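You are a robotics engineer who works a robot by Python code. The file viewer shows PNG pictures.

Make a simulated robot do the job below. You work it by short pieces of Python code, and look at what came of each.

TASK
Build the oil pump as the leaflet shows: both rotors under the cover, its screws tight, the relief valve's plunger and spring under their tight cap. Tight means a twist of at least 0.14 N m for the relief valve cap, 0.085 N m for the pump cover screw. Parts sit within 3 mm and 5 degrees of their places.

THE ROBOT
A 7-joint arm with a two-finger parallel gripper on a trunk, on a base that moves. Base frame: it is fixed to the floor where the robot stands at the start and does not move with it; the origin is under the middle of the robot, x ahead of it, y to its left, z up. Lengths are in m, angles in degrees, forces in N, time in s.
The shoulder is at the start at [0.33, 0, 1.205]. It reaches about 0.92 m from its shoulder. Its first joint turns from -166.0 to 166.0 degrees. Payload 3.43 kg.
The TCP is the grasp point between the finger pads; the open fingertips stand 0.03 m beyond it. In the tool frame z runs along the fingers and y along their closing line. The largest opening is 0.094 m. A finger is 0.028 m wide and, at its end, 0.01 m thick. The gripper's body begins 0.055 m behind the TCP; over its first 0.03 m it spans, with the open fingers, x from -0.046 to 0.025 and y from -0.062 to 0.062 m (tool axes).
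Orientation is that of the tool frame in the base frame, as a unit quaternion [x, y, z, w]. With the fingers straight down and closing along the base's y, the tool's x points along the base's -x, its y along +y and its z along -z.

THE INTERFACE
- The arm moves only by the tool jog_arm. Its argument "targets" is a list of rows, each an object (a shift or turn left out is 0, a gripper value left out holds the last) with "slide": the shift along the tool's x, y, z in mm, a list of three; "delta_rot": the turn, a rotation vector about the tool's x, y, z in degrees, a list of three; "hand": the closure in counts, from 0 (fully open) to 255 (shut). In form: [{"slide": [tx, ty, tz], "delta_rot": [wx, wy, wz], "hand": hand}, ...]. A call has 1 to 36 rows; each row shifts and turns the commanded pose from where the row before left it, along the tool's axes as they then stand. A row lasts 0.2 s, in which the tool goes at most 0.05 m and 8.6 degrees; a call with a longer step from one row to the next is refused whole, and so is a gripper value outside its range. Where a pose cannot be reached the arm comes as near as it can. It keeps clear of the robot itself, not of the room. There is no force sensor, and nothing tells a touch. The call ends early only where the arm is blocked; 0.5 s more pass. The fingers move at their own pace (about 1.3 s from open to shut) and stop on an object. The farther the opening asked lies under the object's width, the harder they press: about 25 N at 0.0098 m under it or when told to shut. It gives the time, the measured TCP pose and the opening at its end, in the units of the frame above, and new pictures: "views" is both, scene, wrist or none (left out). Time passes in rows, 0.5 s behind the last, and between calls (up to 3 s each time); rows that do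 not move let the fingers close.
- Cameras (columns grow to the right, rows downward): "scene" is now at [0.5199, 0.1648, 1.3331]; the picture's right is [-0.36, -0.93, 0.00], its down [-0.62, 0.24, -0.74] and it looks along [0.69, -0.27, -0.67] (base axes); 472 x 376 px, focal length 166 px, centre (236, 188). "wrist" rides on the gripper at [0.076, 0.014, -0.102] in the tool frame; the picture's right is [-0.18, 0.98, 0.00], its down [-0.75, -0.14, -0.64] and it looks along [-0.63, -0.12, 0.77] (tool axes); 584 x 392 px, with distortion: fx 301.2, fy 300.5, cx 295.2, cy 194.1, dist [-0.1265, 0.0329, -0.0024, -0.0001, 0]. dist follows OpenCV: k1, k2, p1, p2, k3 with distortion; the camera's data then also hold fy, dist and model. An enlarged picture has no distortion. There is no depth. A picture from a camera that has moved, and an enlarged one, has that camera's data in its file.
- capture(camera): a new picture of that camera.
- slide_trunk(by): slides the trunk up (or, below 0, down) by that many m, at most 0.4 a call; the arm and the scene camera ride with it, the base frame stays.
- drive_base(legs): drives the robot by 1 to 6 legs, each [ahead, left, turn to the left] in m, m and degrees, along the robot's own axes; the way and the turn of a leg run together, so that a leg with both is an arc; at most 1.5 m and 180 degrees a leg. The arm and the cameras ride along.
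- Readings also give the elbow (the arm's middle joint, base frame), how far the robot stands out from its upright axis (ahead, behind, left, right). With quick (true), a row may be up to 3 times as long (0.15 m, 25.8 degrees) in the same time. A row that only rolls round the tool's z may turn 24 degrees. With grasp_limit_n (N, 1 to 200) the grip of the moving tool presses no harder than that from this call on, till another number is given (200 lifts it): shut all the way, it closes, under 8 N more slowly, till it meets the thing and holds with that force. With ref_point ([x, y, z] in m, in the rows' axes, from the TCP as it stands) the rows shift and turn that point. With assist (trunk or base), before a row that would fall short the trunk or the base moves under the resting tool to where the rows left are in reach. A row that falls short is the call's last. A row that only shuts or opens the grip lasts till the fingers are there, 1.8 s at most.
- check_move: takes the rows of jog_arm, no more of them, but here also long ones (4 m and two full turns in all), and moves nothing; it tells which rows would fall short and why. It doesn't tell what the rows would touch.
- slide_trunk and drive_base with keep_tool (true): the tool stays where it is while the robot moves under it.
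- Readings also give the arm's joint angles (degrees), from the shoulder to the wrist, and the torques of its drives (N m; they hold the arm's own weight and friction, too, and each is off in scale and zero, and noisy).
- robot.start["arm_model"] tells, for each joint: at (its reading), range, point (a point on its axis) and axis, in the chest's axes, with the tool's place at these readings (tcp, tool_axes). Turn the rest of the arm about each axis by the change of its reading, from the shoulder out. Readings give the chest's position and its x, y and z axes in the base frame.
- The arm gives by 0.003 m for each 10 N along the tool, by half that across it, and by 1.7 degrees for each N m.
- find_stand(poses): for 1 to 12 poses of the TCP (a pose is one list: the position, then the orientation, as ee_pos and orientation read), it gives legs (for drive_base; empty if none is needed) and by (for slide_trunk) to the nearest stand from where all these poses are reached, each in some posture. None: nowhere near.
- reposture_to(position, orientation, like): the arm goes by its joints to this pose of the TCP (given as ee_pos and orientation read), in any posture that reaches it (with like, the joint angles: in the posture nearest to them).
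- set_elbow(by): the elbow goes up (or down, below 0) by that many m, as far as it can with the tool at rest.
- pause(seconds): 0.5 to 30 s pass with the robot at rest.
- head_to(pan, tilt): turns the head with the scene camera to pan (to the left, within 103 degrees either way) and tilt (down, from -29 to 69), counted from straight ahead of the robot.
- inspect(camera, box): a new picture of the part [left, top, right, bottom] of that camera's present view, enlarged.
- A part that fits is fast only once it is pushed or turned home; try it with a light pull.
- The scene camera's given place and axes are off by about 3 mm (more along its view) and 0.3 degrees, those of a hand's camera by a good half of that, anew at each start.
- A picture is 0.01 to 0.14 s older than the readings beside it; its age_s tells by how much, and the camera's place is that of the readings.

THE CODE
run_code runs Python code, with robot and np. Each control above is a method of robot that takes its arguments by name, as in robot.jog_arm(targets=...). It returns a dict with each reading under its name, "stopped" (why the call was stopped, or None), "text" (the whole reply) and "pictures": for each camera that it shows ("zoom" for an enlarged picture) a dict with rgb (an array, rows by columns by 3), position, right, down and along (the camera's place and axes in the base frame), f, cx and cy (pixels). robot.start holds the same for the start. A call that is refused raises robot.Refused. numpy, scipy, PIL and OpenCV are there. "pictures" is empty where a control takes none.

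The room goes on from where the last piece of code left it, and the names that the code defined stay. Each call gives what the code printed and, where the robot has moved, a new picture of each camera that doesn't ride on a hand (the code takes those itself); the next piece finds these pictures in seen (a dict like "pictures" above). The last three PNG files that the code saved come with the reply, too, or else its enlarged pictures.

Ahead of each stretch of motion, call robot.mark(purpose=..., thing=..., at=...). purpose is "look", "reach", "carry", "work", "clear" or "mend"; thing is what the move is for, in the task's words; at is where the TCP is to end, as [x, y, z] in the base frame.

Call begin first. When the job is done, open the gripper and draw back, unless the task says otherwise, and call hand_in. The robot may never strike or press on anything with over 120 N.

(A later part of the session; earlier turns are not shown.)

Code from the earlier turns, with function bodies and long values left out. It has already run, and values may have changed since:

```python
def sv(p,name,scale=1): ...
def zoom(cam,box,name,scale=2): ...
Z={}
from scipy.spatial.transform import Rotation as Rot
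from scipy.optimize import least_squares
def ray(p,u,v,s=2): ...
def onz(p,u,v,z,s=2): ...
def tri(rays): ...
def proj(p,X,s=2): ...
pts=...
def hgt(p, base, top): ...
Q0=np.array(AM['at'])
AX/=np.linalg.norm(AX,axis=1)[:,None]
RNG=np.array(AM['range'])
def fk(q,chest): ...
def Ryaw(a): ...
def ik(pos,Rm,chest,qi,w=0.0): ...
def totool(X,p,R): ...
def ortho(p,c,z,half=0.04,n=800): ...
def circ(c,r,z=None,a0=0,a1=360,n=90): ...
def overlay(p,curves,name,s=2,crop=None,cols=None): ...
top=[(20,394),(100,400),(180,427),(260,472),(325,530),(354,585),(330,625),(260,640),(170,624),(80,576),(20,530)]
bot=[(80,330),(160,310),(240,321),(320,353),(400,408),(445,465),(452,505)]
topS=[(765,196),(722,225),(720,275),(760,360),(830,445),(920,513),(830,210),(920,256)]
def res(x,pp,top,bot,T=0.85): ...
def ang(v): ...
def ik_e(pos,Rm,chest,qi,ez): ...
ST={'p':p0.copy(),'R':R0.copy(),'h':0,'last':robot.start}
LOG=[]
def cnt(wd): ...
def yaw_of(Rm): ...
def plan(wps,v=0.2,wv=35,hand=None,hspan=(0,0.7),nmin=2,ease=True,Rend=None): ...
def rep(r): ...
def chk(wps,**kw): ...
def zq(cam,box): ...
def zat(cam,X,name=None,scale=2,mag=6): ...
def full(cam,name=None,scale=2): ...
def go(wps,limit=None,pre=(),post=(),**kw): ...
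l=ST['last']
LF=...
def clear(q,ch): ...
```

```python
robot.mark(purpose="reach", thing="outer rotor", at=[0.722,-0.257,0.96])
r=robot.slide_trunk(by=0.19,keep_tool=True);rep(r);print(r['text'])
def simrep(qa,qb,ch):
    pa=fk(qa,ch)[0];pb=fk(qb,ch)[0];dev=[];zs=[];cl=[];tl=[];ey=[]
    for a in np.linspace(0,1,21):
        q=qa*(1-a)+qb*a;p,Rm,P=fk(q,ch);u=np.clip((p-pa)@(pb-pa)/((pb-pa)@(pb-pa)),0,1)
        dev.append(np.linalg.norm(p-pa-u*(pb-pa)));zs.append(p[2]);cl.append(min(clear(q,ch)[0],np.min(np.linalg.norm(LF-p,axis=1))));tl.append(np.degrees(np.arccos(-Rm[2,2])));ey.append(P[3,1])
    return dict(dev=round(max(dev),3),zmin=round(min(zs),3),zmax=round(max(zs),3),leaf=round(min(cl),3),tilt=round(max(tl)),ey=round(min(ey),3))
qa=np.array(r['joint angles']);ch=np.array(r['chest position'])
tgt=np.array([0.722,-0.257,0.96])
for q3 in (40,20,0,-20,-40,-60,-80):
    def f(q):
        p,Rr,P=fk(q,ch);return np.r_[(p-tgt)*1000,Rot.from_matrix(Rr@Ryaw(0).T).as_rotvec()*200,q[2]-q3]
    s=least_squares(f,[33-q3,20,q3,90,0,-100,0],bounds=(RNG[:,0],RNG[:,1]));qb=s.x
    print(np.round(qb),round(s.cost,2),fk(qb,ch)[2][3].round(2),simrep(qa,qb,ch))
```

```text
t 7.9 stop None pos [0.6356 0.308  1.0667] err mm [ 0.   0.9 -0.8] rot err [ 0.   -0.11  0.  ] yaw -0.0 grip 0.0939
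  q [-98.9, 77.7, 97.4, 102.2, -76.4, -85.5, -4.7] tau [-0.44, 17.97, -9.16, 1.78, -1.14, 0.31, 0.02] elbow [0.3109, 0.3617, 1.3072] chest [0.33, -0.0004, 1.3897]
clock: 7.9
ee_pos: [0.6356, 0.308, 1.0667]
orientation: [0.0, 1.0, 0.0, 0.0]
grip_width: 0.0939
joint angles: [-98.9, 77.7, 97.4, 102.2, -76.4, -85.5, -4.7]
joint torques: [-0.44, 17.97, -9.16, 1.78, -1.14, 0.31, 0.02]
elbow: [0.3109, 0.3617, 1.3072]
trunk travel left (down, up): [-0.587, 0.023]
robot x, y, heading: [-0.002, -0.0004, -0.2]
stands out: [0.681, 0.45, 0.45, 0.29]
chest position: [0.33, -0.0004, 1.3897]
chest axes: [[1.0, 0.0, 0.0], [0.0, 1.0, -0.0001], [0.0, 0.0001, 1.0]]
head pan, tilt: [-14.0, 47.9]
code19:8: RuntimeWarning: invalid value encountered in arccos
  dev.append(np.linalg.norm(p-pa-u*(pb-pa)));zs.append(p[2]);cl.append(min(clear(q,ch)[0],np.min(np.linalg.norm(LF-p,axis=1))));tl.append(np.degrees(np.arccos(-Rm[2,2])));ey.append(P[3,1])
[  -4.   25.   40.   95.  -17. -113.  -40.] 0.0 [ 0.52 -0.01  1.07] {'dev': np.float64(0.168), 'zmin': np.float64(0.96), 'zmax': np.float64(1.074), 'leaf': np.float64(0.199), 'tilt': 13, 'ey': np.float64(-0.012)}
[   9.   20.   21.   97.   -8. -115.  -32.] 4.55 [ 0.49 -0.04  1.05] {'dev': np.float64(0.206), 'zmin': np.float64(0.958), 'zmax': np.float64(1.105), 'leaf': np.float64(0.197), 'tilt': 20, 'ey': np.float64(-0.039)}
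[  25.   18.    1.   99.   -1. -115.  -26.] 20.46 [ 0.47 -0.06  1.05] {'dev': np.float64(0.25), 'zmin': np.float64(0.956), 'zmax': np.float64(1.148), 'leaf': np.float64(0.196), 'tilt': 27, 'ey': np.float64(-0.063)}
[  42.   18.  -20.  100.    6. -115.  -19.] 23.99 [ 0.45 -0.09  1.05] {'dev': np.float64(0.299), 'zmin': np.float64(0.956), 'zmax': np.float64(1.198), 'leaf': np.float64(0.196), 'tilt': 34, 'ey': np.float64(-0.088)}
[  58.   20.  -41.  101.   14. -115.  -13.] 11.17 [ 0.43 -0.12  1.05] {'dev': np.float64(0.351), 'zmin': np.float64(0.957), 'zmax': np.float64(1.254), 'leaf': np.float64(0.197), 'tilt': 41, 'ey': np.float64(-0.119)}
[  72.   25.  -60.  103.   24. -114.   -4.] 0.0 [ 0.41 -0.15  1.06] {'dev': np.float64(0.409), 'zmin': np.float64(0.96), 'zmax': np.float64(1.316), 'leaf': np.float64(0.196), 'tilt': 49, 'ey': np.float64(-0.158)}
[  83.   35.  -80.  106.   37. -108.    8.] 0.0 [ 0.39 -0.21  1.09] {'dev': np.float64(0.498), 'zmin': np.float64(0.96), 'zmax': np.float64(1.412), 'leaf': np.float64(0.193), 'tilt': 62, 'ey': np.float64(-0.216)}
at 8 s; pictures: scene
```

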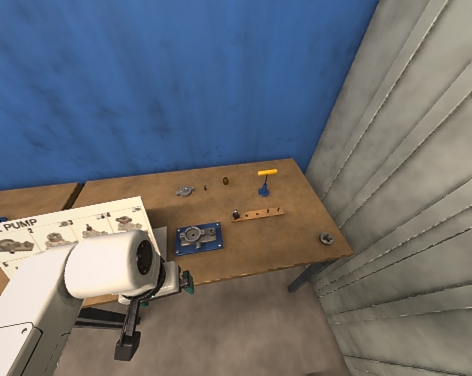

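```python
def jac(q,ch):
    p,Rm,_=fk(q,ch);J=np.zeros((6,7))
    for i in range(7):
        dq=q.copy();dq[i]+=0.01;p2,R2,_=fk(dq,ch)
        J[:,i]=np.r_[p2-p,Rot.from_matrix(R2@Rm.T).as_rotvec()]/np.radians(0.01)
    return J,p,Rm
def follow(q,ch,tg,yaw,n=30):
    q=q.copy();p,Rm,_=fk(q,ch);y0=yaw_of(Rm)
    for a in np.linspace(0,1,n+1)[1:]:
        pt=p*(1-a)+np.array(tg)*a;Rt=Ryaw(y0*(1-a)+yaw*a)
        for _ in range(2):
            J,pc,Rc=jac(q,ch);e=np.r_[pt-pc,Rot.from_matrix(Rt@Rc.T).as_rotvec()]
            q+=np.degrees(J.T@np.linalg.solve(J@J.T+1e-5*np.eye(6),e))
    return q
tgt=np.array([0.722,-0.257,0.94])
for q3 in (40,30):
    def f(q):
        p,Rr,P=fk(q,ch);return np.r_[(p-tgt)*1000,Rot.from_matrix(Rr@Ryaw(0).T).as_rotvec()*200,q[2]-q3]
    qb=least_squares(f,[33-q3,20,q3,90,0,-100,0],bounds=(RNG[:,0],RNG[:,1])).x
    print(np.round(qb),simrep(qa,qb,ch))
    print(np.array([fk(qa*(1-a)+qb*a,ch)[0] for a in np.linspace(0,1,9)]).round(3))
    q=qb
    for tg in ([0.722,-0.257,0.893],[0.75,-0.2,0.96],[0.855,0.27,0.96],[0.855,0.27,0.93],[0.907,0.078,0.96]):
        q=follow(q,ch,tg,0);print(tg,np.round(q),fk(q,ch)[2][3].round(2),round(clear(q,ch)[0],3))
    if q3==40: QB=qb
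```

```text
[  -4.   24.   40.   93.  -16. -111.  -39.] {'dev': np.float64(0.173), 'zmin': np.float64(0.94), 'zmax': np.float64(1.071), 'leaf': np.float64(0.197), 'tilt': 14, 'ey': np.float64(-0.012)}
[[ 0.635  0.308  1.067]
 [ 0.717  0.248  1.069]
 [ 0.781  0.173  1.071]
 [ 0.824  0.092  1.068]
 [ 0.844  0.007  1.059]
 [ 0.844 -0.074  1.042]
 [ 0.822 -0.149  1.016]
 [ 0.78  -0.211  0.981]
 [ 0.722 -0.257  0.94 ]]
[0.722, -0.257, 0.893] [  -4.   22.   41.   87.  -14. -104.  -38.] [ 0.5  -0.01  1.06] 0.512
[0.75, -0.2, 0.96] [ -11.   24.   39.   96.  -17. -114.  -32.] [0.51 0.01 1.06] 0.487
[0.855, 0.27, 0.96] [ -47.   43.   27.   62.  -19. -100.   23.] [0.53 0.19 1.14] 0.108
[0.855, 0.27, 0.93] [-46.  42.  27.  57. -18. -96.  24.] [0.53 0.19 1.14] 0.096
[0.907, 0.078, 0.96] [ -29.   41.   28.   64.  -19. -102.    3.] [0.58 0.11 1.13] 0.249
[   3.   21.   30.   94.  -11. -112.  -35.] {'dev': np.float64(0.193), 'zmin': np.float64(0.94), 'zmax': np.float64(1.084), 'leaf': np.float64(0.196), 'tilt': 17, 'ey': np.float64(-0.027)}
[[ 0.635  0.308  1.067]
 [ 0.726  0.244  1.075]
 [ 0.794  0.165  1.082]
 [ 0.838  0.08   1.084]
 [ 0.859 -0.007  1.077]
 [ 0.856 -0.089  1.06 ]
 [ 0.831 -0.161  1.03 ]
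 [ 0.785 -0.219  0.989]
 [ 0.722 -0.257  0.94 ]]
[0.722, -0.257, 0.893] [   3.   19.   30.   88.  -10. -105.  -34.] [ 0.48 -0.03  1.05] 0.528
[0.75, -0.2, 0.96] [  -4.   22.   29.   97.  -11. -115.  -27.] [ 0.5  -0.01  1.06] 0.505
[0.855, 0.27, 0.96] [ -42.   40.   15.   64.  -10. -103.   28.] [0.54 0.17 1.13] 0.112
[0.855, 0.27, 0.93] [-41.  40.  15.  59. -10. -98.  28.] [0.54 0.17 1.13] 0.1
[0.907, 0.078, 0.96] [ -23.   39.   17.   66.  -11. -104.    7.] [0.57 0.09 1.12] 0.249
at 8 s; pictures: none, as the robot has not moved
```

```python
robot.mark(purpose="reach", thing="outer rotor", at=[0.722,-0.257,0.94])
r=robot.reposture_to(position=[0.722,-0.257,0.94],orientation=[0,1,0,0],like=[float(x) for x in QB])
ST['p']=np.array([0.722,-0.257,0.94]);ST['R']=Ryaw(0);ST['yaw']=0;rep(r)
Z['w2']=full('wrist','a.png')
Z['w2_outer']=zat('wrist',[0.722,-0.257,0.865],'b.png',mag=3)
print(totool(Z['w2']['position'],ST['pm'],ST['Rm']),totool(Z['w2']['position'],ST['p'],ST['R']),[ST['Rm'].T@Z['w2'][k] for k in ('right','down','along')])
print('fk',fk(np.array(r['joint angles']),np.array(r['chest position']))[0])
```

```text
t 12.0 stop None pos [ 0.7223 -0.2577  0.9403] err mm [ 0.3 -0.7  0.3] rot err [ 0.   -0.11  0.  ] yaw -0.0 grip 0.0939
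  q [-3.6, 23.4, 39.2, 92.8, -15.5, -110.3, -39.0] tau [-1.52, 14.8, -2.73, 7.97, -1.3, 0.31, 0.12] elbow [0.5053, -0.0188, 1.0612] chest [0.3302, -0.0001, 1.3918]
[ 0.0771  0.0147 -0.1021] [ 0.077   0.014  -0.1022] [array([-0.183 ,  0.9831,  0.003 ]), array([-0.7536, -0.1384, -0.6426]), array([-0.6314, -0.1198,  0.7662])]
fk [ 0.722  -0.2568  0.94  ]
at 12 s; pictures: scene, a.png, b.png
```

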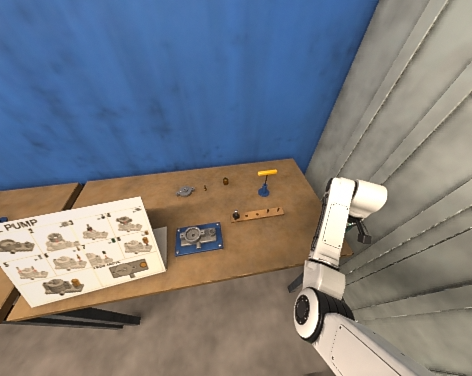

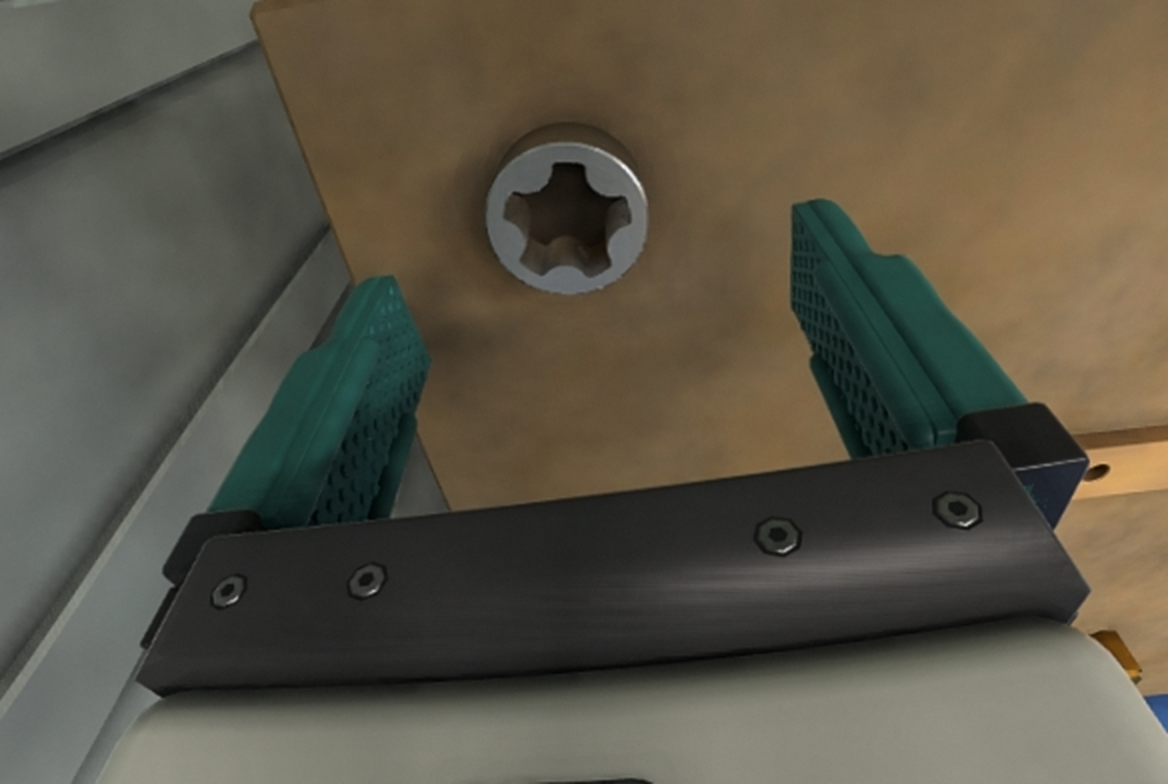

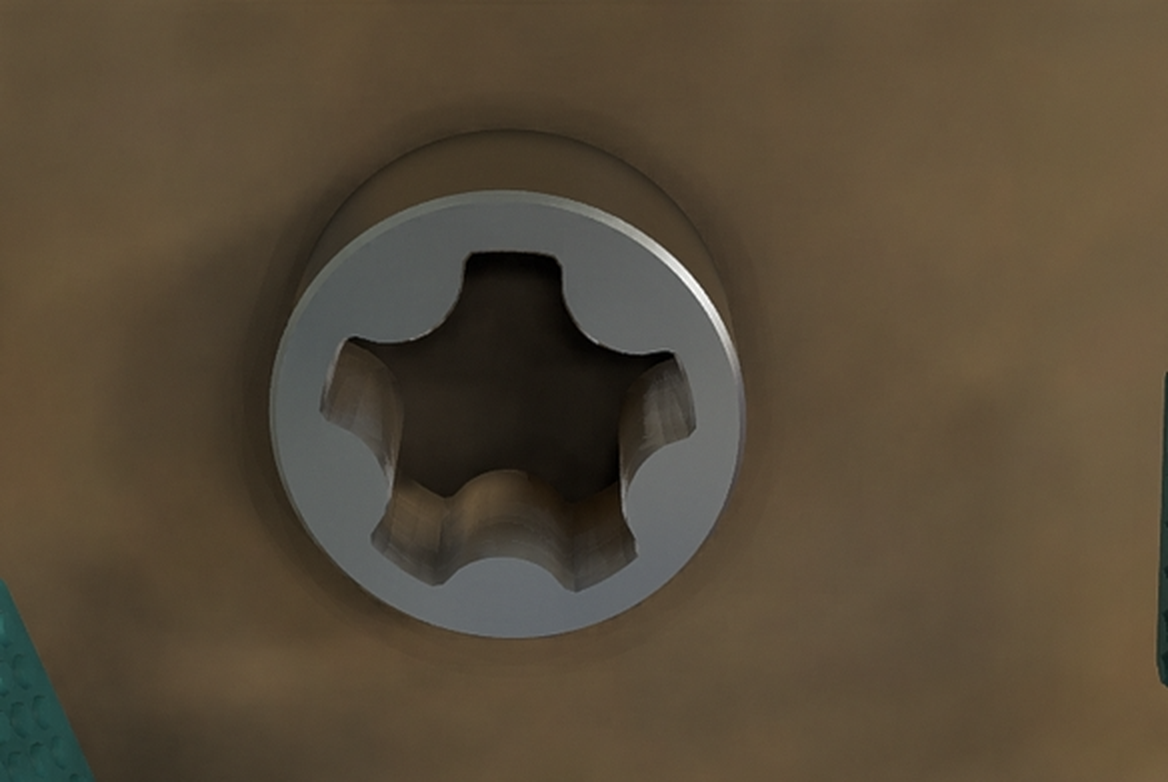

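```python
from scipy.ndimage import map_coordinates, gaussian_filter
def orthn(M): U,_,Vt=np.linalg.svd(M);return U@Vt
EXT={'t':np.array([0.0768,0.0132,-0.1025]),'R':orthn(np.array([[-0.1838,0.983,0.0015],[-0.7537,-0.14,-0.6421],[-0.631,-0.119,0.7666]]).T)}
def cam(pic,p=None,Rm=None):
    q=dict(pic);p=pic['pc'] if p is None else np.array(p);Rm=pic['Rc'] if Rm is None else Rm
    q['position']=p+Rm@EXT['t'];M=Rm@EXT['R'];q['right'],q['down'],q['along']=M.T;return q
def tcam(pic): return cam(pic,np.zeros(3),Ryaw(0))   # hand-fixed frame: x ahead, y left, z up, origin TCP
def tag(z):
    z['pm']=ST['pm'].copy();z['Rm']=ST['Rm'].copy();z['pc']=ST['p'].copy();z['Rc']=ST['R'].copy();z['grip']=ST['last']['grip_width'];return z
def zat(camn,X,name=None,scale=2,mag=6):
    p=robot.capture(camera=camn)['pictures'][camn];H,W_=p['rgb'].shape[:2]
    u,v=proj(p,X,1)[0];hw=W_/mag/2;hh=H/mag/2
    u=np.clip(u,hw,W_-hw);v=np.clip(v,hh,H-hh)
    z=tag(zq(camn,[int(round(u-hw)),int(round(v-hh)),int(round(u+hw)),int(round(v+hh))]))
    if name: sv(z,name,scale)
    return z
def full(camn,name=None,scale=2):
    p=tag(robot.capture(camera=camn)['pictures'][camn])
    if name: sv(p,name,scale)
    return p
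tag(Z['w2_outer'])
for k in ('w0_body','w0_outer','w0_fl','w0_fr'): Z[k]['pc']=np.array([0.5514,0.3549,1.1758]);Z[k]['Rc']=Ryaw(0)
Z['w1_body']['pc']=np.array([0.6355,0.3077,1.0671]);Z['w1_body']['Rc']=Ryaw(0)
def edges(pic,curve,rng=4,pol=0,sig=0.8,minG=1.5,chan=None):
    """find edge points near the projected curve; returns pixel points, normals, mask"""
    im=pic['rgb'].astype(float);g=im.mean(2) if chan is None else im@np.array(chan,float);g=gaussian_filter(g,sig)
    uv=proj(pic,curve,1);t=np.gradient(uv,axis=0);t/=np.linalg.norm(t,axis=1)[:,None]+1e-12;n=np.stack([t[:,1],-t[:,0]],1)
    s=np.arange(-rng,rng+.01,0.1);acc=0
    for o in (-1,0,1):
        pts=uv[:,None]+s[None,:,None]*n[:,None]+o*t[:,None]-0.5
        acc=acc+map_coordinates(g,[pts[...,1],pts[...,0]],order=3,mode='nearest')/3
    d=np.gradient(acc,0.1,axis=1);d=np.abs(d) if pol==0 else d*pol
    k=d.argmax(1);H,W_=g.shape
    ok=(d.max(1)>minG)&(k>0)&(k<len(s)-1)&(uv[:,0]>3)&(uv[:,0]<W_-3)&(uv[:,1]>3)&(uv[:,1]<H-3)
    return uv+s[k][:,None]*n,n,ok
def efit(model,x0,rngs=(8,4,2.5),prior=None,verbose=True,minG=1.5):
    """model(x)-> list of (pic,curve[,pol[,chan]])"""
    x=np.array(x0,float)
    for rg in rngs:
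        obs=[edges(m[0],m[1],rg,m[2] if len(m)>2 else 0,minG=minG,chan=m[3] if len(m)>3 else None) for m in model(x)]
        def f(x):
            r=[(((proj(m[0],m[1],1)-e)*n).sum(1))[ok] for m,(e,n,ok) in zip(model(x),obs)]
            if prior is not None: r.append(prior(x))
            return np.concatenate(r)
        s=least_squares(f,x,loss='soft_l1',f_scale=0.3,x_scale='jac');x=s.x
    if verbose:
        print('  res',[(int(ok.sum()),round(float(np.median(np.abs((((proj(m[0],m[1],1)-e)*n).sum(1))[ok]))),2) if ok.any() else None) for m,(e,n,ok) in zip(model(x),obs)])
    return x
W2=cam(Z['w2_outer'])
print([onz(W2,*q,0.8705) for q in [(508,190),(508,638),(270,410),(747,410)]])
def m(x): return [(W2,circ([x[0],x[1],0.8705],x[2])),(W2,circ([x[0],x[1],x[3]],x[2],a0=130,a1=230,n=30))]
c=np.mean([onz(W2,*q,0.8705) for q in [(270,410),(747,410)]],0)
x=efit(m,[0.722,c[1],0.025,0.85]);print(x)
overlay(W2,[a[1] for a in m(x)],'a.png')
co=[(466,254),(558,256),(677,354),(696,431),(637,556),(577,591),(441,586),(372,543),(321,412),(346,339)]
A=[];
for i in range(5):
    a=onz(W2,*co[2*i],0.871)-[x[0],x[1],0];b=onz(W2,*co[2*i+1],0.871)-[x[0],x[1],0]
    mid=(a+b)/2;A.append(np.degrees(np.arctan2(mid[1],mid[0]))%72);print(np.hypot(*a[:2]),np.hypot(*b[:2]),A[-1])
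print(np.mean(A))
```

```text
[array([ 0.6966, -0.2603,  0.8705]), array([ 0.7453, -0.2707,  0.8705]), array([ 0.7138, -0.2895,  0.8705]), array([ 0.723 , -0.2404,  0.8705])]
  res [(90, 0.35), (30, 0.2)]
[ 0.7209 -0.2656  0.0249  0.8505]
0.019242680338364758 0.019502145617904983 22.517536709095765
0.01965600542381202 0.019891869058218502 21.33980274914863
0.01992830891977865 0.01996614780697361 22.55714780815667
0.0195940974939462 0.01976163165556893 24.293723376053457
0.019571311141905363 0.01916104339847772 23.435131752600512
22.828668479011007
at 12 s; pictures: a.png
```

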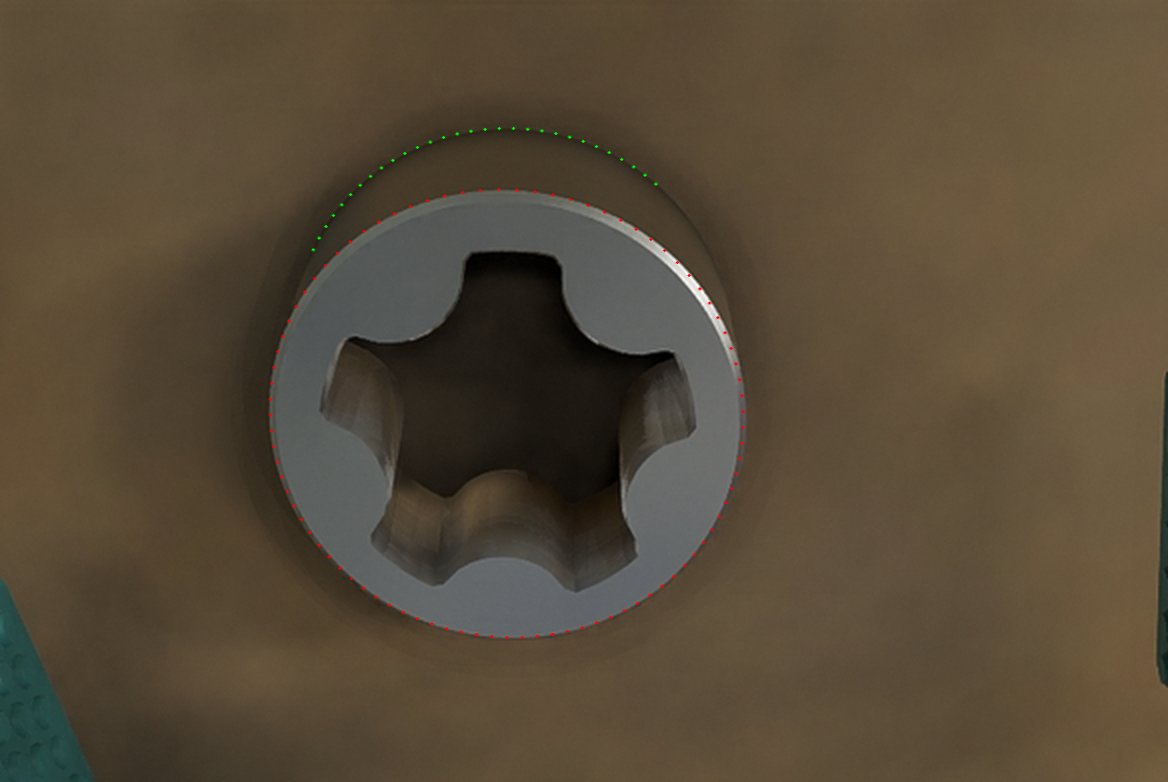

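```python
W0=cam(Z['w0_outer']);S2=Z['s2_outer']
topS2=[(380,319),(330,345),(326,385),(355,430),(410,467),(470,479),(515,466),(532,435),(510,380),(450,335)]
top2=[(508,190),(508,638),(270,410),(747,410),(340,253),(680,262),(345,570),(670,572)]
for nm,pp,tp in (('w0',W0,top),('s2',S2,topS2)):
    def f(x): return [np.hypot(*(onz(pp,*q,x[3])[:2]-x[:2]))-x[2] for q in tp]+[np.hypot(*(onz(W2,*q,x[3])[:2]-x[:2]))-x[2] for q in top2]
    s=least_squares(f,[0.72,-0.26,0.025,0.868]);print(nm,s.x,np.std(s.fun))
Z['s3_body']=zat('scene',[0.855,0.25,0.885],'a.png')
Z['s3_cover']=zat('scene',[1.125,0.2,0.86],'b.png')
Z['s3_rack']=zat('scene',[0.91,-0.02,0.87],'c.png')
Z['s3_key']=zat('scene',[1.05,-0.11,0.93])
w1={'holeL':(961,405),'holeR':(454,447),'valve':(205,478),'shaft':(687,371),'bFL':(1098,428)}
s2={'holeL':(217,282),'holeR':(524,240),'valve':(677,216),'shaft':(394,287),'bFL':(184,228),'bNL':(146,528),'bNR':(797,431),'bFR':(768,150)}
for k in w1:
    print(k,tri([ray(cam(Z['w0_body']),*pts[k][1]),ray(cam(Z['w1_body']),*w1[k])]),tri([ray(Z['s2_body'],*s2[k]),ray(cam(Z['w1_body']),*w1[k])]))
```

```text
w0 [ 0.7241 -0.2657  0.0253  0.867 ] 0.0013151609060406495
s2 [ 0.7256 -0.2667  0.0262  0.8605] 0.00041517252006048475
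holeL (array([0.8558, 0.307 , 0.8992]), [0.22, 0.22]) (array([0.8563, 0.3078, 0.9011]), [1.82, 1.82])
holeR (array([0.8485, 0.2311, 0.9017]), [0.06, 0.06]) (array([0.8513, 0.2311, 0.901 ]), [1.41, 1.41])
valve (array([0.8379, 0.1969, 0.9116]), [0.03, 0.03]) (array([0.8503, 0.1918, 0.901 ]), [0.7, 0.7])
shaft (array([0.8536, 0.2658, 0.8873]), [0.22, 0.22]) (array([0.8528, 0.2666, 0.89  ]), [1.42, 1.42])
bFL (array([0.9045, 0.3275, 0.8637]), [0.4, 0.4]) (array([0.9065, 0.3284, 0.865 ]), [2.17, 2.17])
at 12 s; pictures: a.png, b.png, c.png
```

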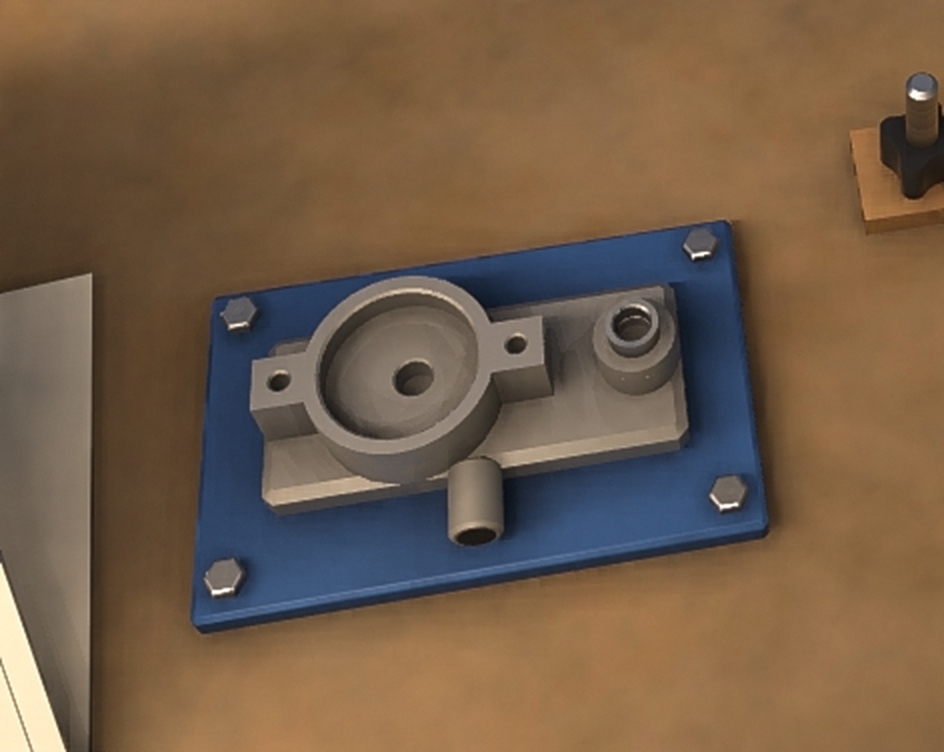

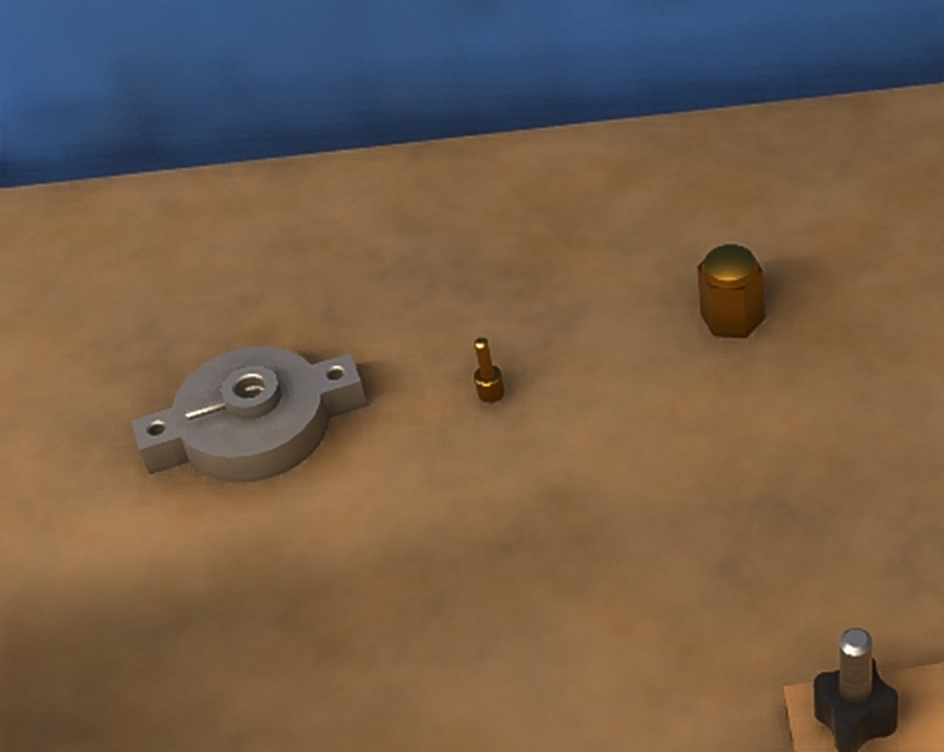

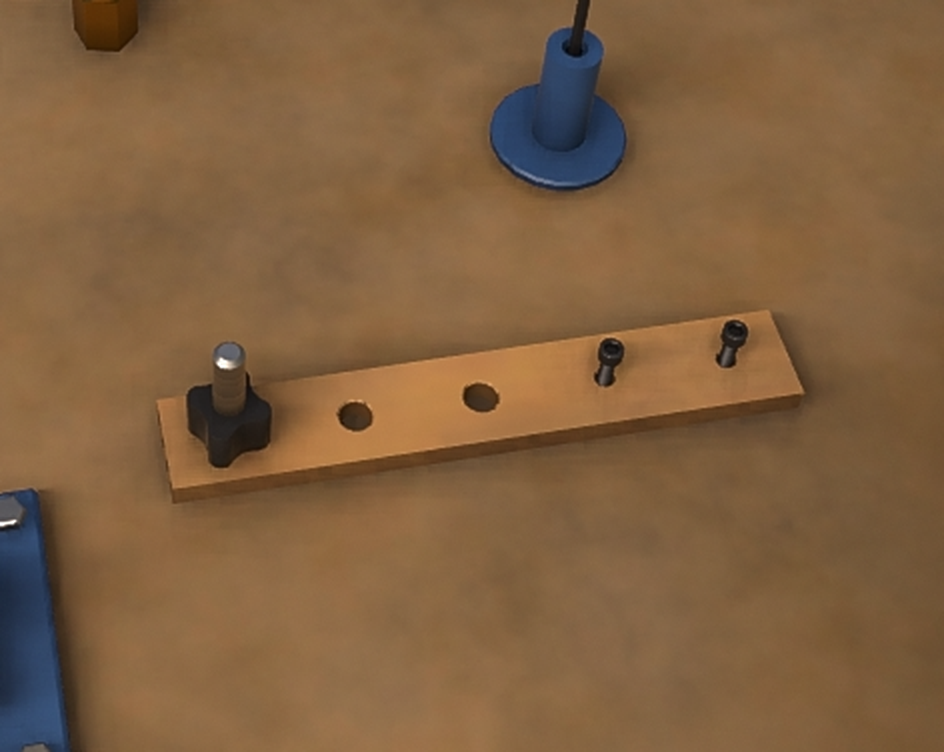

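```python
s3={'holeL':(279,381),'holeR':(516,343),'valve':(634,320),'shaft':(413,378),'bFL':(238,312),'bFR':(700,242),'bNL':(223,576),'bNR':(728,491)}
OBS=[]
for k in s3:
    OBS+=[('s1_body',k,pts[k][0]),('s2_body',k,s2[k]),('s3_body',k,s3[k])]
    if k!='bFR': OBS.append(('w0_body',k,pts[k][1]))
    if k in w1: OBS.append(('w1_body',k,w1[k]))
OBS+=[('s1_body','pNL',(92,490)),('s2_body','pNL',(113,603)),('s3_body','pNL',(199,633)),('w0_body','pNL',(1035,89)),
      ('s1_body','pNR',(778,703)),('s2_body','pNR',(846,492)),('s3_body','pNR',(766,536)),('w0_body','pNR',(64,182))]
OBS+=[('s1_cover','cL',(111,303)),('s3_cover','cL',(156,427)),('s1_cover','cR',(317,316)),('s3_cover','cR',(335,372)),('s1_cover','plg',(495,329)),('s3_cover','plg',(482,343)),
      ('s1_rack','rNL',(41,357)),('s3_rack','rNL',(173,503)),('s1_rack','rNR',(860,580)),('s3_rack','rNR',(799,406)),('s1_rack','rh1',(275,354)),('s3_rack','rh1',(355,415)),
      ('s1_rack','rh2',(433,396)),('s3_rack','rh2',(481,396)),('s1_rack','inn',(171,215)),('s3_rack','inn',(229,353)),('s1_rack','sc1',(629,404)),('s3_rack','sc1',(610,348)),('s1_rack','sc2',(808,450)),('s3_rack','sc2',(734,330))]
CIRC=[('w0_outer',q,0) for q in top]+[('w0_outer',q,1) for q in bot]+[('s2_outer',q,0) for q in topS2]+[('s2_outer',q,1) for q in [(289,402),(305,452),(350,493),(400,514),(440,518)]]+[('w2_outer',q,0) for q in top2]+[('w2_outer',q,1) for q in [(508,129),(400,160),(620,158)]]+[('s1_outer',q,0) for q in topS]
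def pert(p,d):
    q=dict(p);M=np.array([p['right'],p['down'],p['along']]).T;M=orthn(M)
    q['position']=np.array(p['position'])+M@d[:3]*1e-3;M2=M@Rot.from_rotvec(np.radians(d[3:6])).as_matrix();q['right'],q['down'],q['along']=M2.T;return q
names=sorted({o[1] for o in OBS});grp=sorted({o[0][:2] for o in OBS}|{o[0][:2] for o in CIRC})
base={k:(cam(Z[k]) if k[0]=='w' else Z[k]) for k in {o[0] for o in OBS}|{o[0] for o in CIRC}}
X0=np.array([tri([ray(base[o[0]],*o[2]) for o in OBS if o[1]==n])[0] for n in names])
def unpack(x):
    ds,dw=x[:6],x[6:12];dg=x[12:12+6*len(grp)].reshape(-1,6);r=x[12+6*len(grp):]
    return ds,dw,dg,r[:5],r[5:].reshape(-1,3)
def f(x):
    ds,dw,dg,ro,X=unpack(x);Cm={k:pert(v,(dw if k[0]=='w' else ds)+dg[grp.index(k[:2])]) for k,v in base.items()};N=dict(zip(names,X))
    r=[(proj(Cm[o[0]],N[o[1]])[0]-o[2])/1.5 for o in OBS]
    r.append([(np.hypot(*(onz(Cm[c],*q,ro[3+b])[:2]-ro[:2]))-ro[2])/0.0005 for c,q,b in CIRC])
    r+=[ds/[2,2,4,.25,.25,.25],dw/[1,1,2,.15,.15,.15],(dg/[.5,.5,.5,.05,.05,.05]).ravel()]
    r.append(np.array([N['holeL'][2]-N['holeR'][2],N['cL'][2]-N['cR'][2],N['rh1'][2]-N['rh2'][2]]+[N[k][2]-N['bNL'][2] for k in ('bNR','bFL','bFR')]+[N[k][2]-ro[4] for k in ('pNL','pNR','rNL','rNR')])/0.0004)
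    # fingertips seen by the hand camera
    cw=lambda k:pert(tcam(Z[k]),dw)
    F=np.array([onz(cw(k),*q,-0.03) for k,q in (('w0_fl',(634,77)),('w0_fl',(741,308)),('w0_fr',(368,85)),('w0_fr',(357,340)))])
    r.append(F.mean(0)[:2]/0.0003)
    return np.concatenate([np.ravel(a) for a in r])
x0=np.r_[np.zeros(12+6*len(grp)),0.724,-0.266,0.025,0.867,0.847,X0.ravel()]
s=least_squares(f,x0,x_scale='jac',loss='soft_l1');ds,dw,dg,ro,X=unpack(s.x)
cov=np.linalg.inv(s.jac.T@s.jac);sd=np.sqrt(np.diag(cov))
print('scene',ds,'\nwrist',dw,sd[6:12]);print(dict(zip(grp,dg.round(2).tolist())));print('rotor',ro,unpack(sd)[3]);print(np.sqrt(np.mean(s.fun**2)))
for n,a in zip(names,X): print(n,a)
```

```text
scene [ 1.7452 -3.0102  3.3349 -0.4289  0.1878 -0.1723] 
wrist [-0.1585 -0.2111  0.0138 -0.0136 -0.009   0.2952] [0.376  0.4524 1.6106 0.1166 0.087  0.0978]
{'s1': [-0.05, -0.05, 0.08, -0.02, -0.01, -0.03], 's2': [0.14, 0.06, -0.04, -0.01, 0.01, 0.02], 's3': [0.0, -0.12, 0.0, 0.02, -0.0, 0.01], 'w0': [0.06, 0.08, -0.12, -0.02, 0.01, 0.01], 'w1': [-0.14, -0.31, 0.11, 0.02, -0.01, 0.01], 'w2': [0.13, 0.1, 0.01, -0.0, 0.0, 0.0]}
rotor [ 0.7234 -0.2658  0.0257  0.8648  0.8439] [0.0011 0.0007 0.0001 0.0019 0.0019]
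0.701768643091541
bFL [0.9109 0.3266 0.8582]
bFR [0.8996 0.1606 0.8582]
bNL [0.8154 0.3332 0.8582]
bNR [0.8037 0.1673 0.8583]
cL [1.1249 0.3299 0.8586]
cR [1.1383 0.2528 0.8586]
holeL [0.8611 0.3059 0.894 ]
holeR [0.8559 0.2279 0.8939]
inn [0.915  0.0723 0.9082]
pNL [0.8044 0.3448 0.8439]
pNR [0.7914 0.1575 0.8438]
plg [1.1213 0.1878 0.879 ]
rNL [0.8959 0.0983 0.8439]
rNR [ 0.879  -0.1508  0.8438]
rh1 [0.9115 0.0224 0.8529]
rh2 [ 0.908  -0.0276  0.8529]
sc1 [ 0.9031 -0.076   0.876 ]
sc2 [ 0.8988 -0.1252  0.8772]
shaft [0.8579 0.2642 0.8824]
valve [0.8545 0.1884 0.8944]
at 12 s; pictures: none, as the robot has not moved
```

```python
EXT['t']=EXT['t']+EXT['R']@dw[:3]*1e-3;EXT['R']=EXT['R']@Rot.from_rotvec(np.radians(dw[3:])).as_matrix();print(EXT)
DS=ds.copy();N0=dict(zip(names,X))
robot.mark(purpose="reach", thing="outer rotor", at=[0.7234,-0.2658,0.8885])
r=go([(0.7232,-0.2645,0.915,0),(0.7234,-0.2658,0.8885,0)],v=0.06,hand=cnt(0.066),hspan=(0,1))
Z['w3']=full('wrist','a.png')
Z['w3_outer']=zat('wrist',[0.7234,-0.2658,0.862],'b.png',mag=2.5)
print(totool(Z['w3']['position'],ST['p'],ST['R']));print('fk',fk(np.array(r['joint angles']),np.array(r['chest position']))[0])
W2=cam(Z['w2_outer']);W3=cam(Z['w3_outer'])
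def m(x): return [(P_,c_) for P_ in (W2,W3) for c_ in (circ([x[0],x[1],x[3]],x[2]),circ([x[0],x[1],x[4]],x[2],a0=135,a1=215,n=30))]
x=efit(m,[0.7234,-0.2658,0.0257,0.8648,0.8439]);print(x)
overlay(W3,[a[1] for a in m(x)[2:]],'b.png')
```

```text
{'t': array([ 0.077 ,  0.0131, -0.1024]), 'R': array([[-0.1877, -0.7526, -0.6311],
       [ 0.9822, -0.145 , -0.1193],
       [-0.0018, -0.6423,  0.7665]])}
t 13.6 stop None pos [ 0.7252 -0.2654  0.8884] err mm [ 1.8  0.4 -0.1] rot err [0.11 0.34 0.11] yaw 0.11 grip 0.0657
  q [-1.6, 22.5, 38.8, 84.3, -14.4, -102.1, -38.2] tau [-0.2, 15.7, -3.05, 8.21, -1.33, 0.21, 0.12] elbow [0.5013, -0.0171, 1.0586] chest [0.3303, -0.0001, 1.3918]
[ 0.074   0.0151 -0.1029]
fk [ 0.7242 -0.2652  0.8875]
  res [(90, 0.56), (30, 0.32), (79, 1.35), (30, 0.78)]
[ 0.7247 -0.2666  0.0263  0.8613  0.8406]
at 14 s; pictures: scene, a.png, b.png
```

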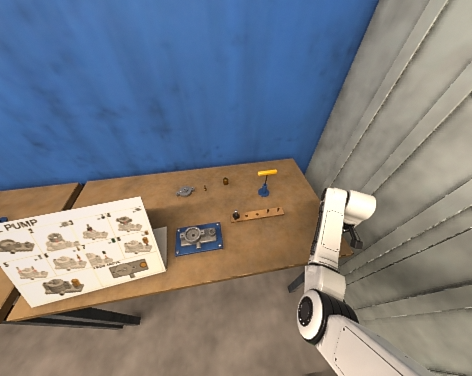

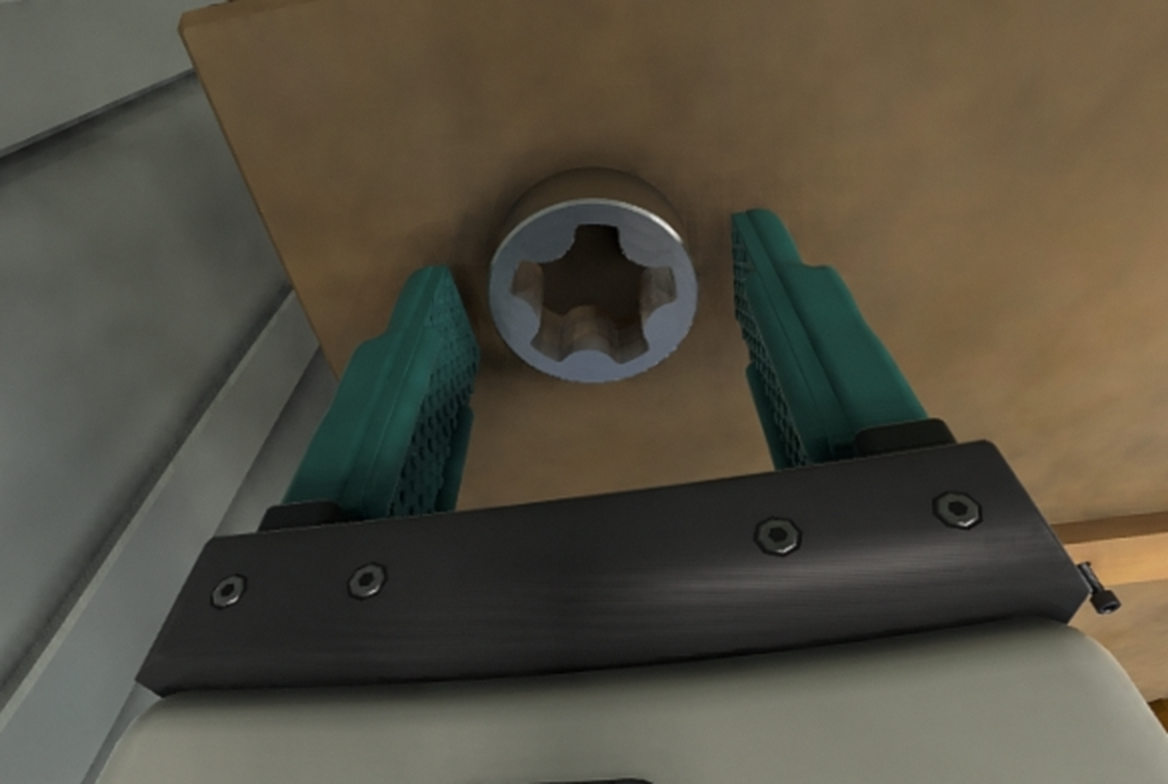

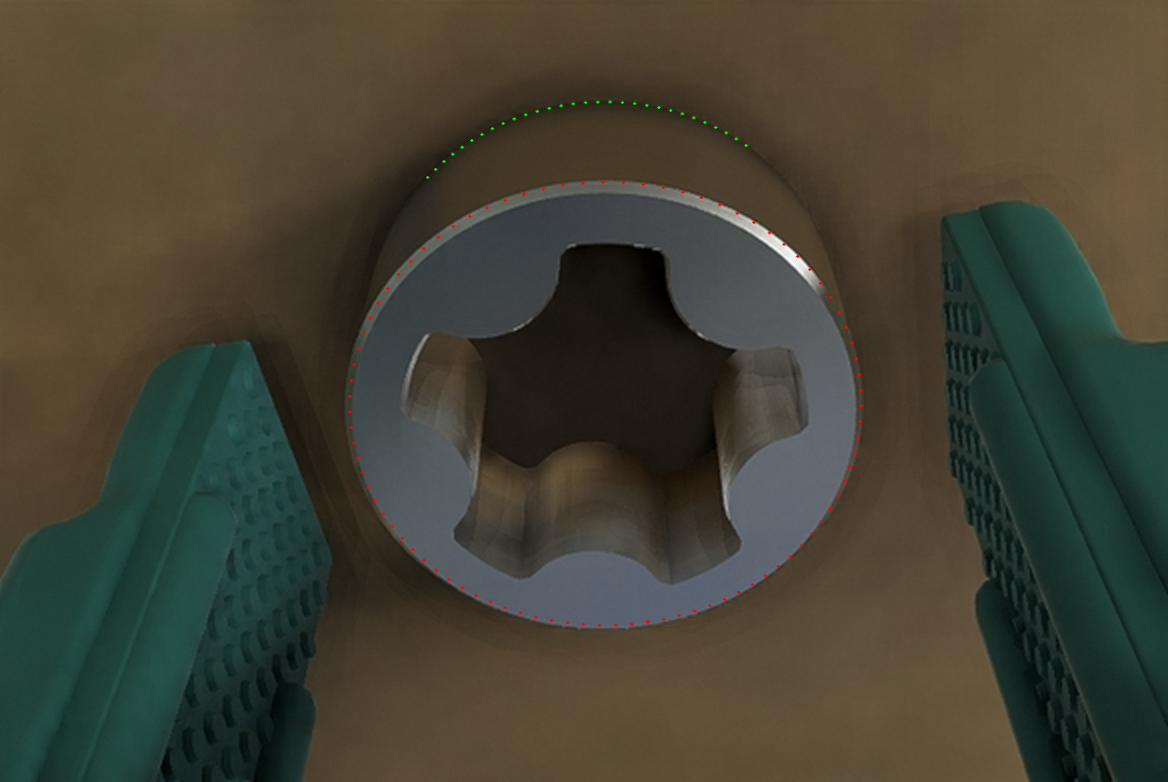

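```python
REP={'t':np.array([0.0766,0.0142,-0.1024]),'R':orthn(np.array([[-0.1838,0.983,0.0015],[-0.7537,-0.14,-0.6421],[-0.631,-0.119,0.7666]]).T)}
def fuse(r,pic,verbose=False):
    p1=np.array(r['ee_pos']);R1=Rot.from_quat(r['orientation']).as_matrix()
    Rc=orthn(np.array(r['chest axes']).T);p2,R2,_=fk(np.array(r['joint angles']),np.zeros(3));p2=np.array(r['chest position'])+Rc@p2;R2=orthn(Rc@R2)
    R3=orthn(np.array([pic['right'],pic['down'],pic['along']]).T)@REP['R'].T
    Rf=Rot.from_matrix(np.array([R1,R2,R3])).mean().as_matrix();p3=np.array(pic['position'])-Rf@REP['t']
    pf=(p1+p2+p3)/3
    if verbose: print('  fuse dp',[np.round((a-pf)*1000,1).tolist() for a in (p1,p2,p3)],'dr',[np.round(np.degrees(Rot.from_matrix(a@Rf.T).as_rotvec()),2).tolist() for a in (R1,R2,R3)])
    return pf,Rf
def tilt(Rm): return np.degrees(Rot.from_matrix(Rm@Ryaw(yaw_of(Rm)).T).as_rotvec())
l=LOG[-2];r2={'ee_pos':l['pm'],'orientation':Rot.from_matrix(l['Rm']).as_quat(),'chest axes':np.eye(3),'joint angles':l['q'],'chest position':[0.3302,-0.0001,1.3918]}
Z['w2_outer']['pc'],Z['w2_outer']['Rc']=fuse(r2,Z['w2_outer'],True);print(Z['w2_outer']['pc'],tilt(Z['w2_outer']['Rc']))
Z['w3_outer']['pc'],Z['w3_outer']['Rc']=fuse(r,Z['w3_outer'],True);print(Z['w3_outer']['pc'],tilt(Z['w3_outer']['Rc']))
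W2=cam(Z['w2_outer']);W3=cam(Z['w3_outer'])
x=efit(m,[0.7234,-0.2658,0.0257,0.8648,0.8439]);print(x)
# size ratio only (free xy per picture)
def m2(x): return [(W2,circ([x[0],x[1],x[3]],x[2])),(W3,circ([x[4],x[5],x[3]],x[2]))]
print(efit(m2,[0.7234,-0.2658,0.0257,0.8648,0.7234,-0.2658]))
T3=tcam(Z['w3_outer'])
for q in [(248,340),(331,560),(943,217),(952,470)]: print(1000*onz(T3,*q,-0.03))
```

```text
fuse dp [[0.2, -0.4, 0.2], [-0.1, 0.4, -0.1], [-0.2, 0.0, -0.1]] dr [[0.08, 0.07, -0.08], [-0.07, -0.11, 0.12], [-0.01, 0.05, -0.04]]
[ 0.7221 -0.2573  0.9401] [-0.0802 -0.1811 -0.0001]
  fuse dp [[0.2, -0.3, 0.3], [-0.8, -0.1, -0.7], [0.5, 0.5, 0.4]] dr [[0.04, 0.06, -0.02], [-0.06, 0.05, 0.05], [0.02, -0.11, -0.03]]
[ 0.725  -0.2651  0.8881] [ 0.0705  0.2887 -0.0002]
  res [(87, 0.34), (30, 0.19), (71, 0.91), (28, 0.88)]
[ 0.7227 -0.2661  0.0254  0.867   0.8468]
  res [(90, 0.3), (84, 0.21)]
[ 0.7238 -0.2666  0.0258  0.8646  0.7241 -0.2658]
[-14.0316 -34.7406 -30.    ]
[ 14.1569 -34.9083 -30.    ]
[-13.9437  34.8488 -30.    ]
[ 15.2177  34.7289 -30.    ]
at 14 s; pictures: none, as the robot has not moved
```

```python
def tag(z):
    z['pm']=ST['pm'].copy();z['Rm']=ST['Rm'].copy();z['cmd']=ST['p'].copy();z['grip']=ST['last']['grip_width']
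    if abs(np.linalg.norm(np.array(z['position'])-ST['pm'])-0.129)<0.01: z['pc'],z['Rc']=fuse(ST['last'],z)
    return z
def grip(h,limit=None,extra=0):
    a={} if limit is None else {'grasp_limit_n':limit}
    r=robot.jog_arm(targets=[{'hand':int(h)}]+[{} for _ in range(extra)],**a);rep(r);return r
robot.mark(purpose="reach", thing="outer rotor", at=[0.7234,-0.2658,0.8885])
r=grip(255)
Z['w4_outer']=zat('wrist',[0.7234,-0.2658,0.862],'a.png',mag=2.5);print(Z['w4_outer']['pc'],tilt(Z['w4_outer']['Rc']))
```

```text
t 14.9 stop None pos [ 0.7254 -0.2656  0.8889] err mm [2.  0.2 0.4] rot err [0.   0.34 0.11] yaw 0.11 grip 0.0515
  q [-1.6, 22.6, 38.8, 84.3, -14.5, -102.1, -38.2] tau [-0.99, 15.01, -3.05, 7.57, -1.2, 0.35, 0.1] elbow [0.5013, -0.0171, 1.0586] chest [0.3302, -0.0001, 1.3918]
[ 0.7253 -0.2653  0.8888] [-0.0079  0.2747  0.    ]
at 15 s; pictures: scene, a.png
```

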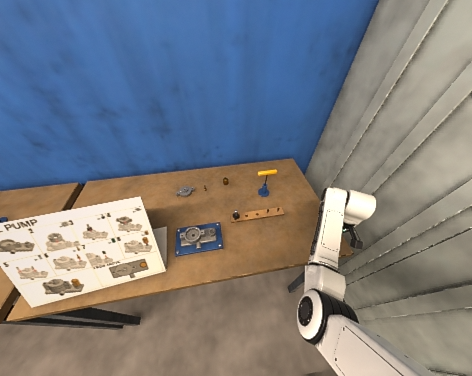

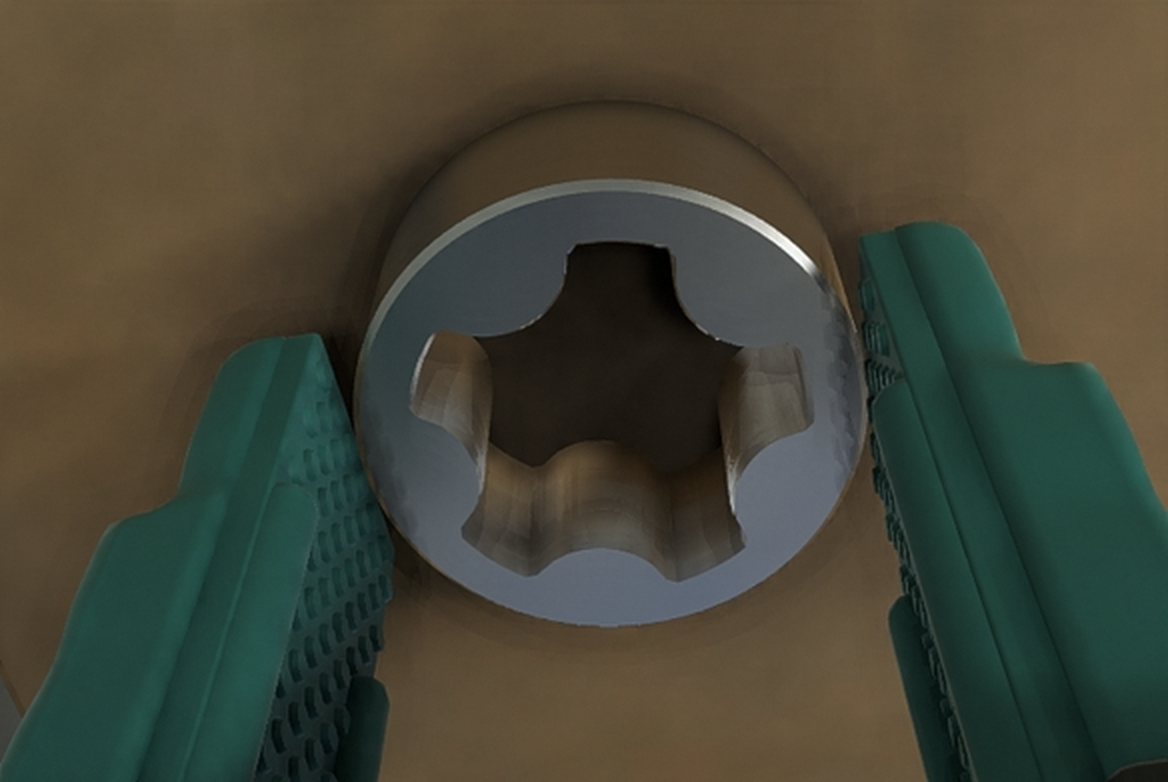

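```python
PC=(N0['holeL']+N0['holeR'])/2;print(PC)
robot.mark(purpose="carry", thing="outer rotor", at=[0.8585,0.267,0.927])
r=go([(0.728,-0.255,0.925,0),(0.77,-0.08,0.95,-3),(0.835,0.19,0.965,-7.5),(0.8585,0.267,0.958,-8.6)],v=0.2)
Z['w5']=full('wrist','a.png')
Z['w5_body']=zat('wrist',[0.8565,0.255,0.894],'b.png',mag=2);print(Z['w5_body']['pc'],tilt(Z['w5_body']['Rc']))
Z['w5_c']=zat('wrist',[0.8585,0.267,0.905],mag=2.6)
```

```text
[0.8585 0.2669 0.894 ]
t 19.1 stop None pos [0.8593 0.2668 0.9589] err mm [ 0.8 -0.2  0.9] rot err [ 0.23 -0.02  0.22] yaw -8.38 grip 0.0515
  q [-45.4, 42.3, 25.1, 61.2, -16.7, -100.1, 31.7] tau [-1.33, 22.92, -3.0, 8.33, -1.26, 0.16, 0.0] elbow [0.5285, 0.1831, 1.1382] chest [0.3303, 0.0, 1.3913]
[0.8595 0.2666 0.9586] [ 0.2509 -0.0491  0.    ]
at 19 s; pictures: scene, a.png, b.png
```

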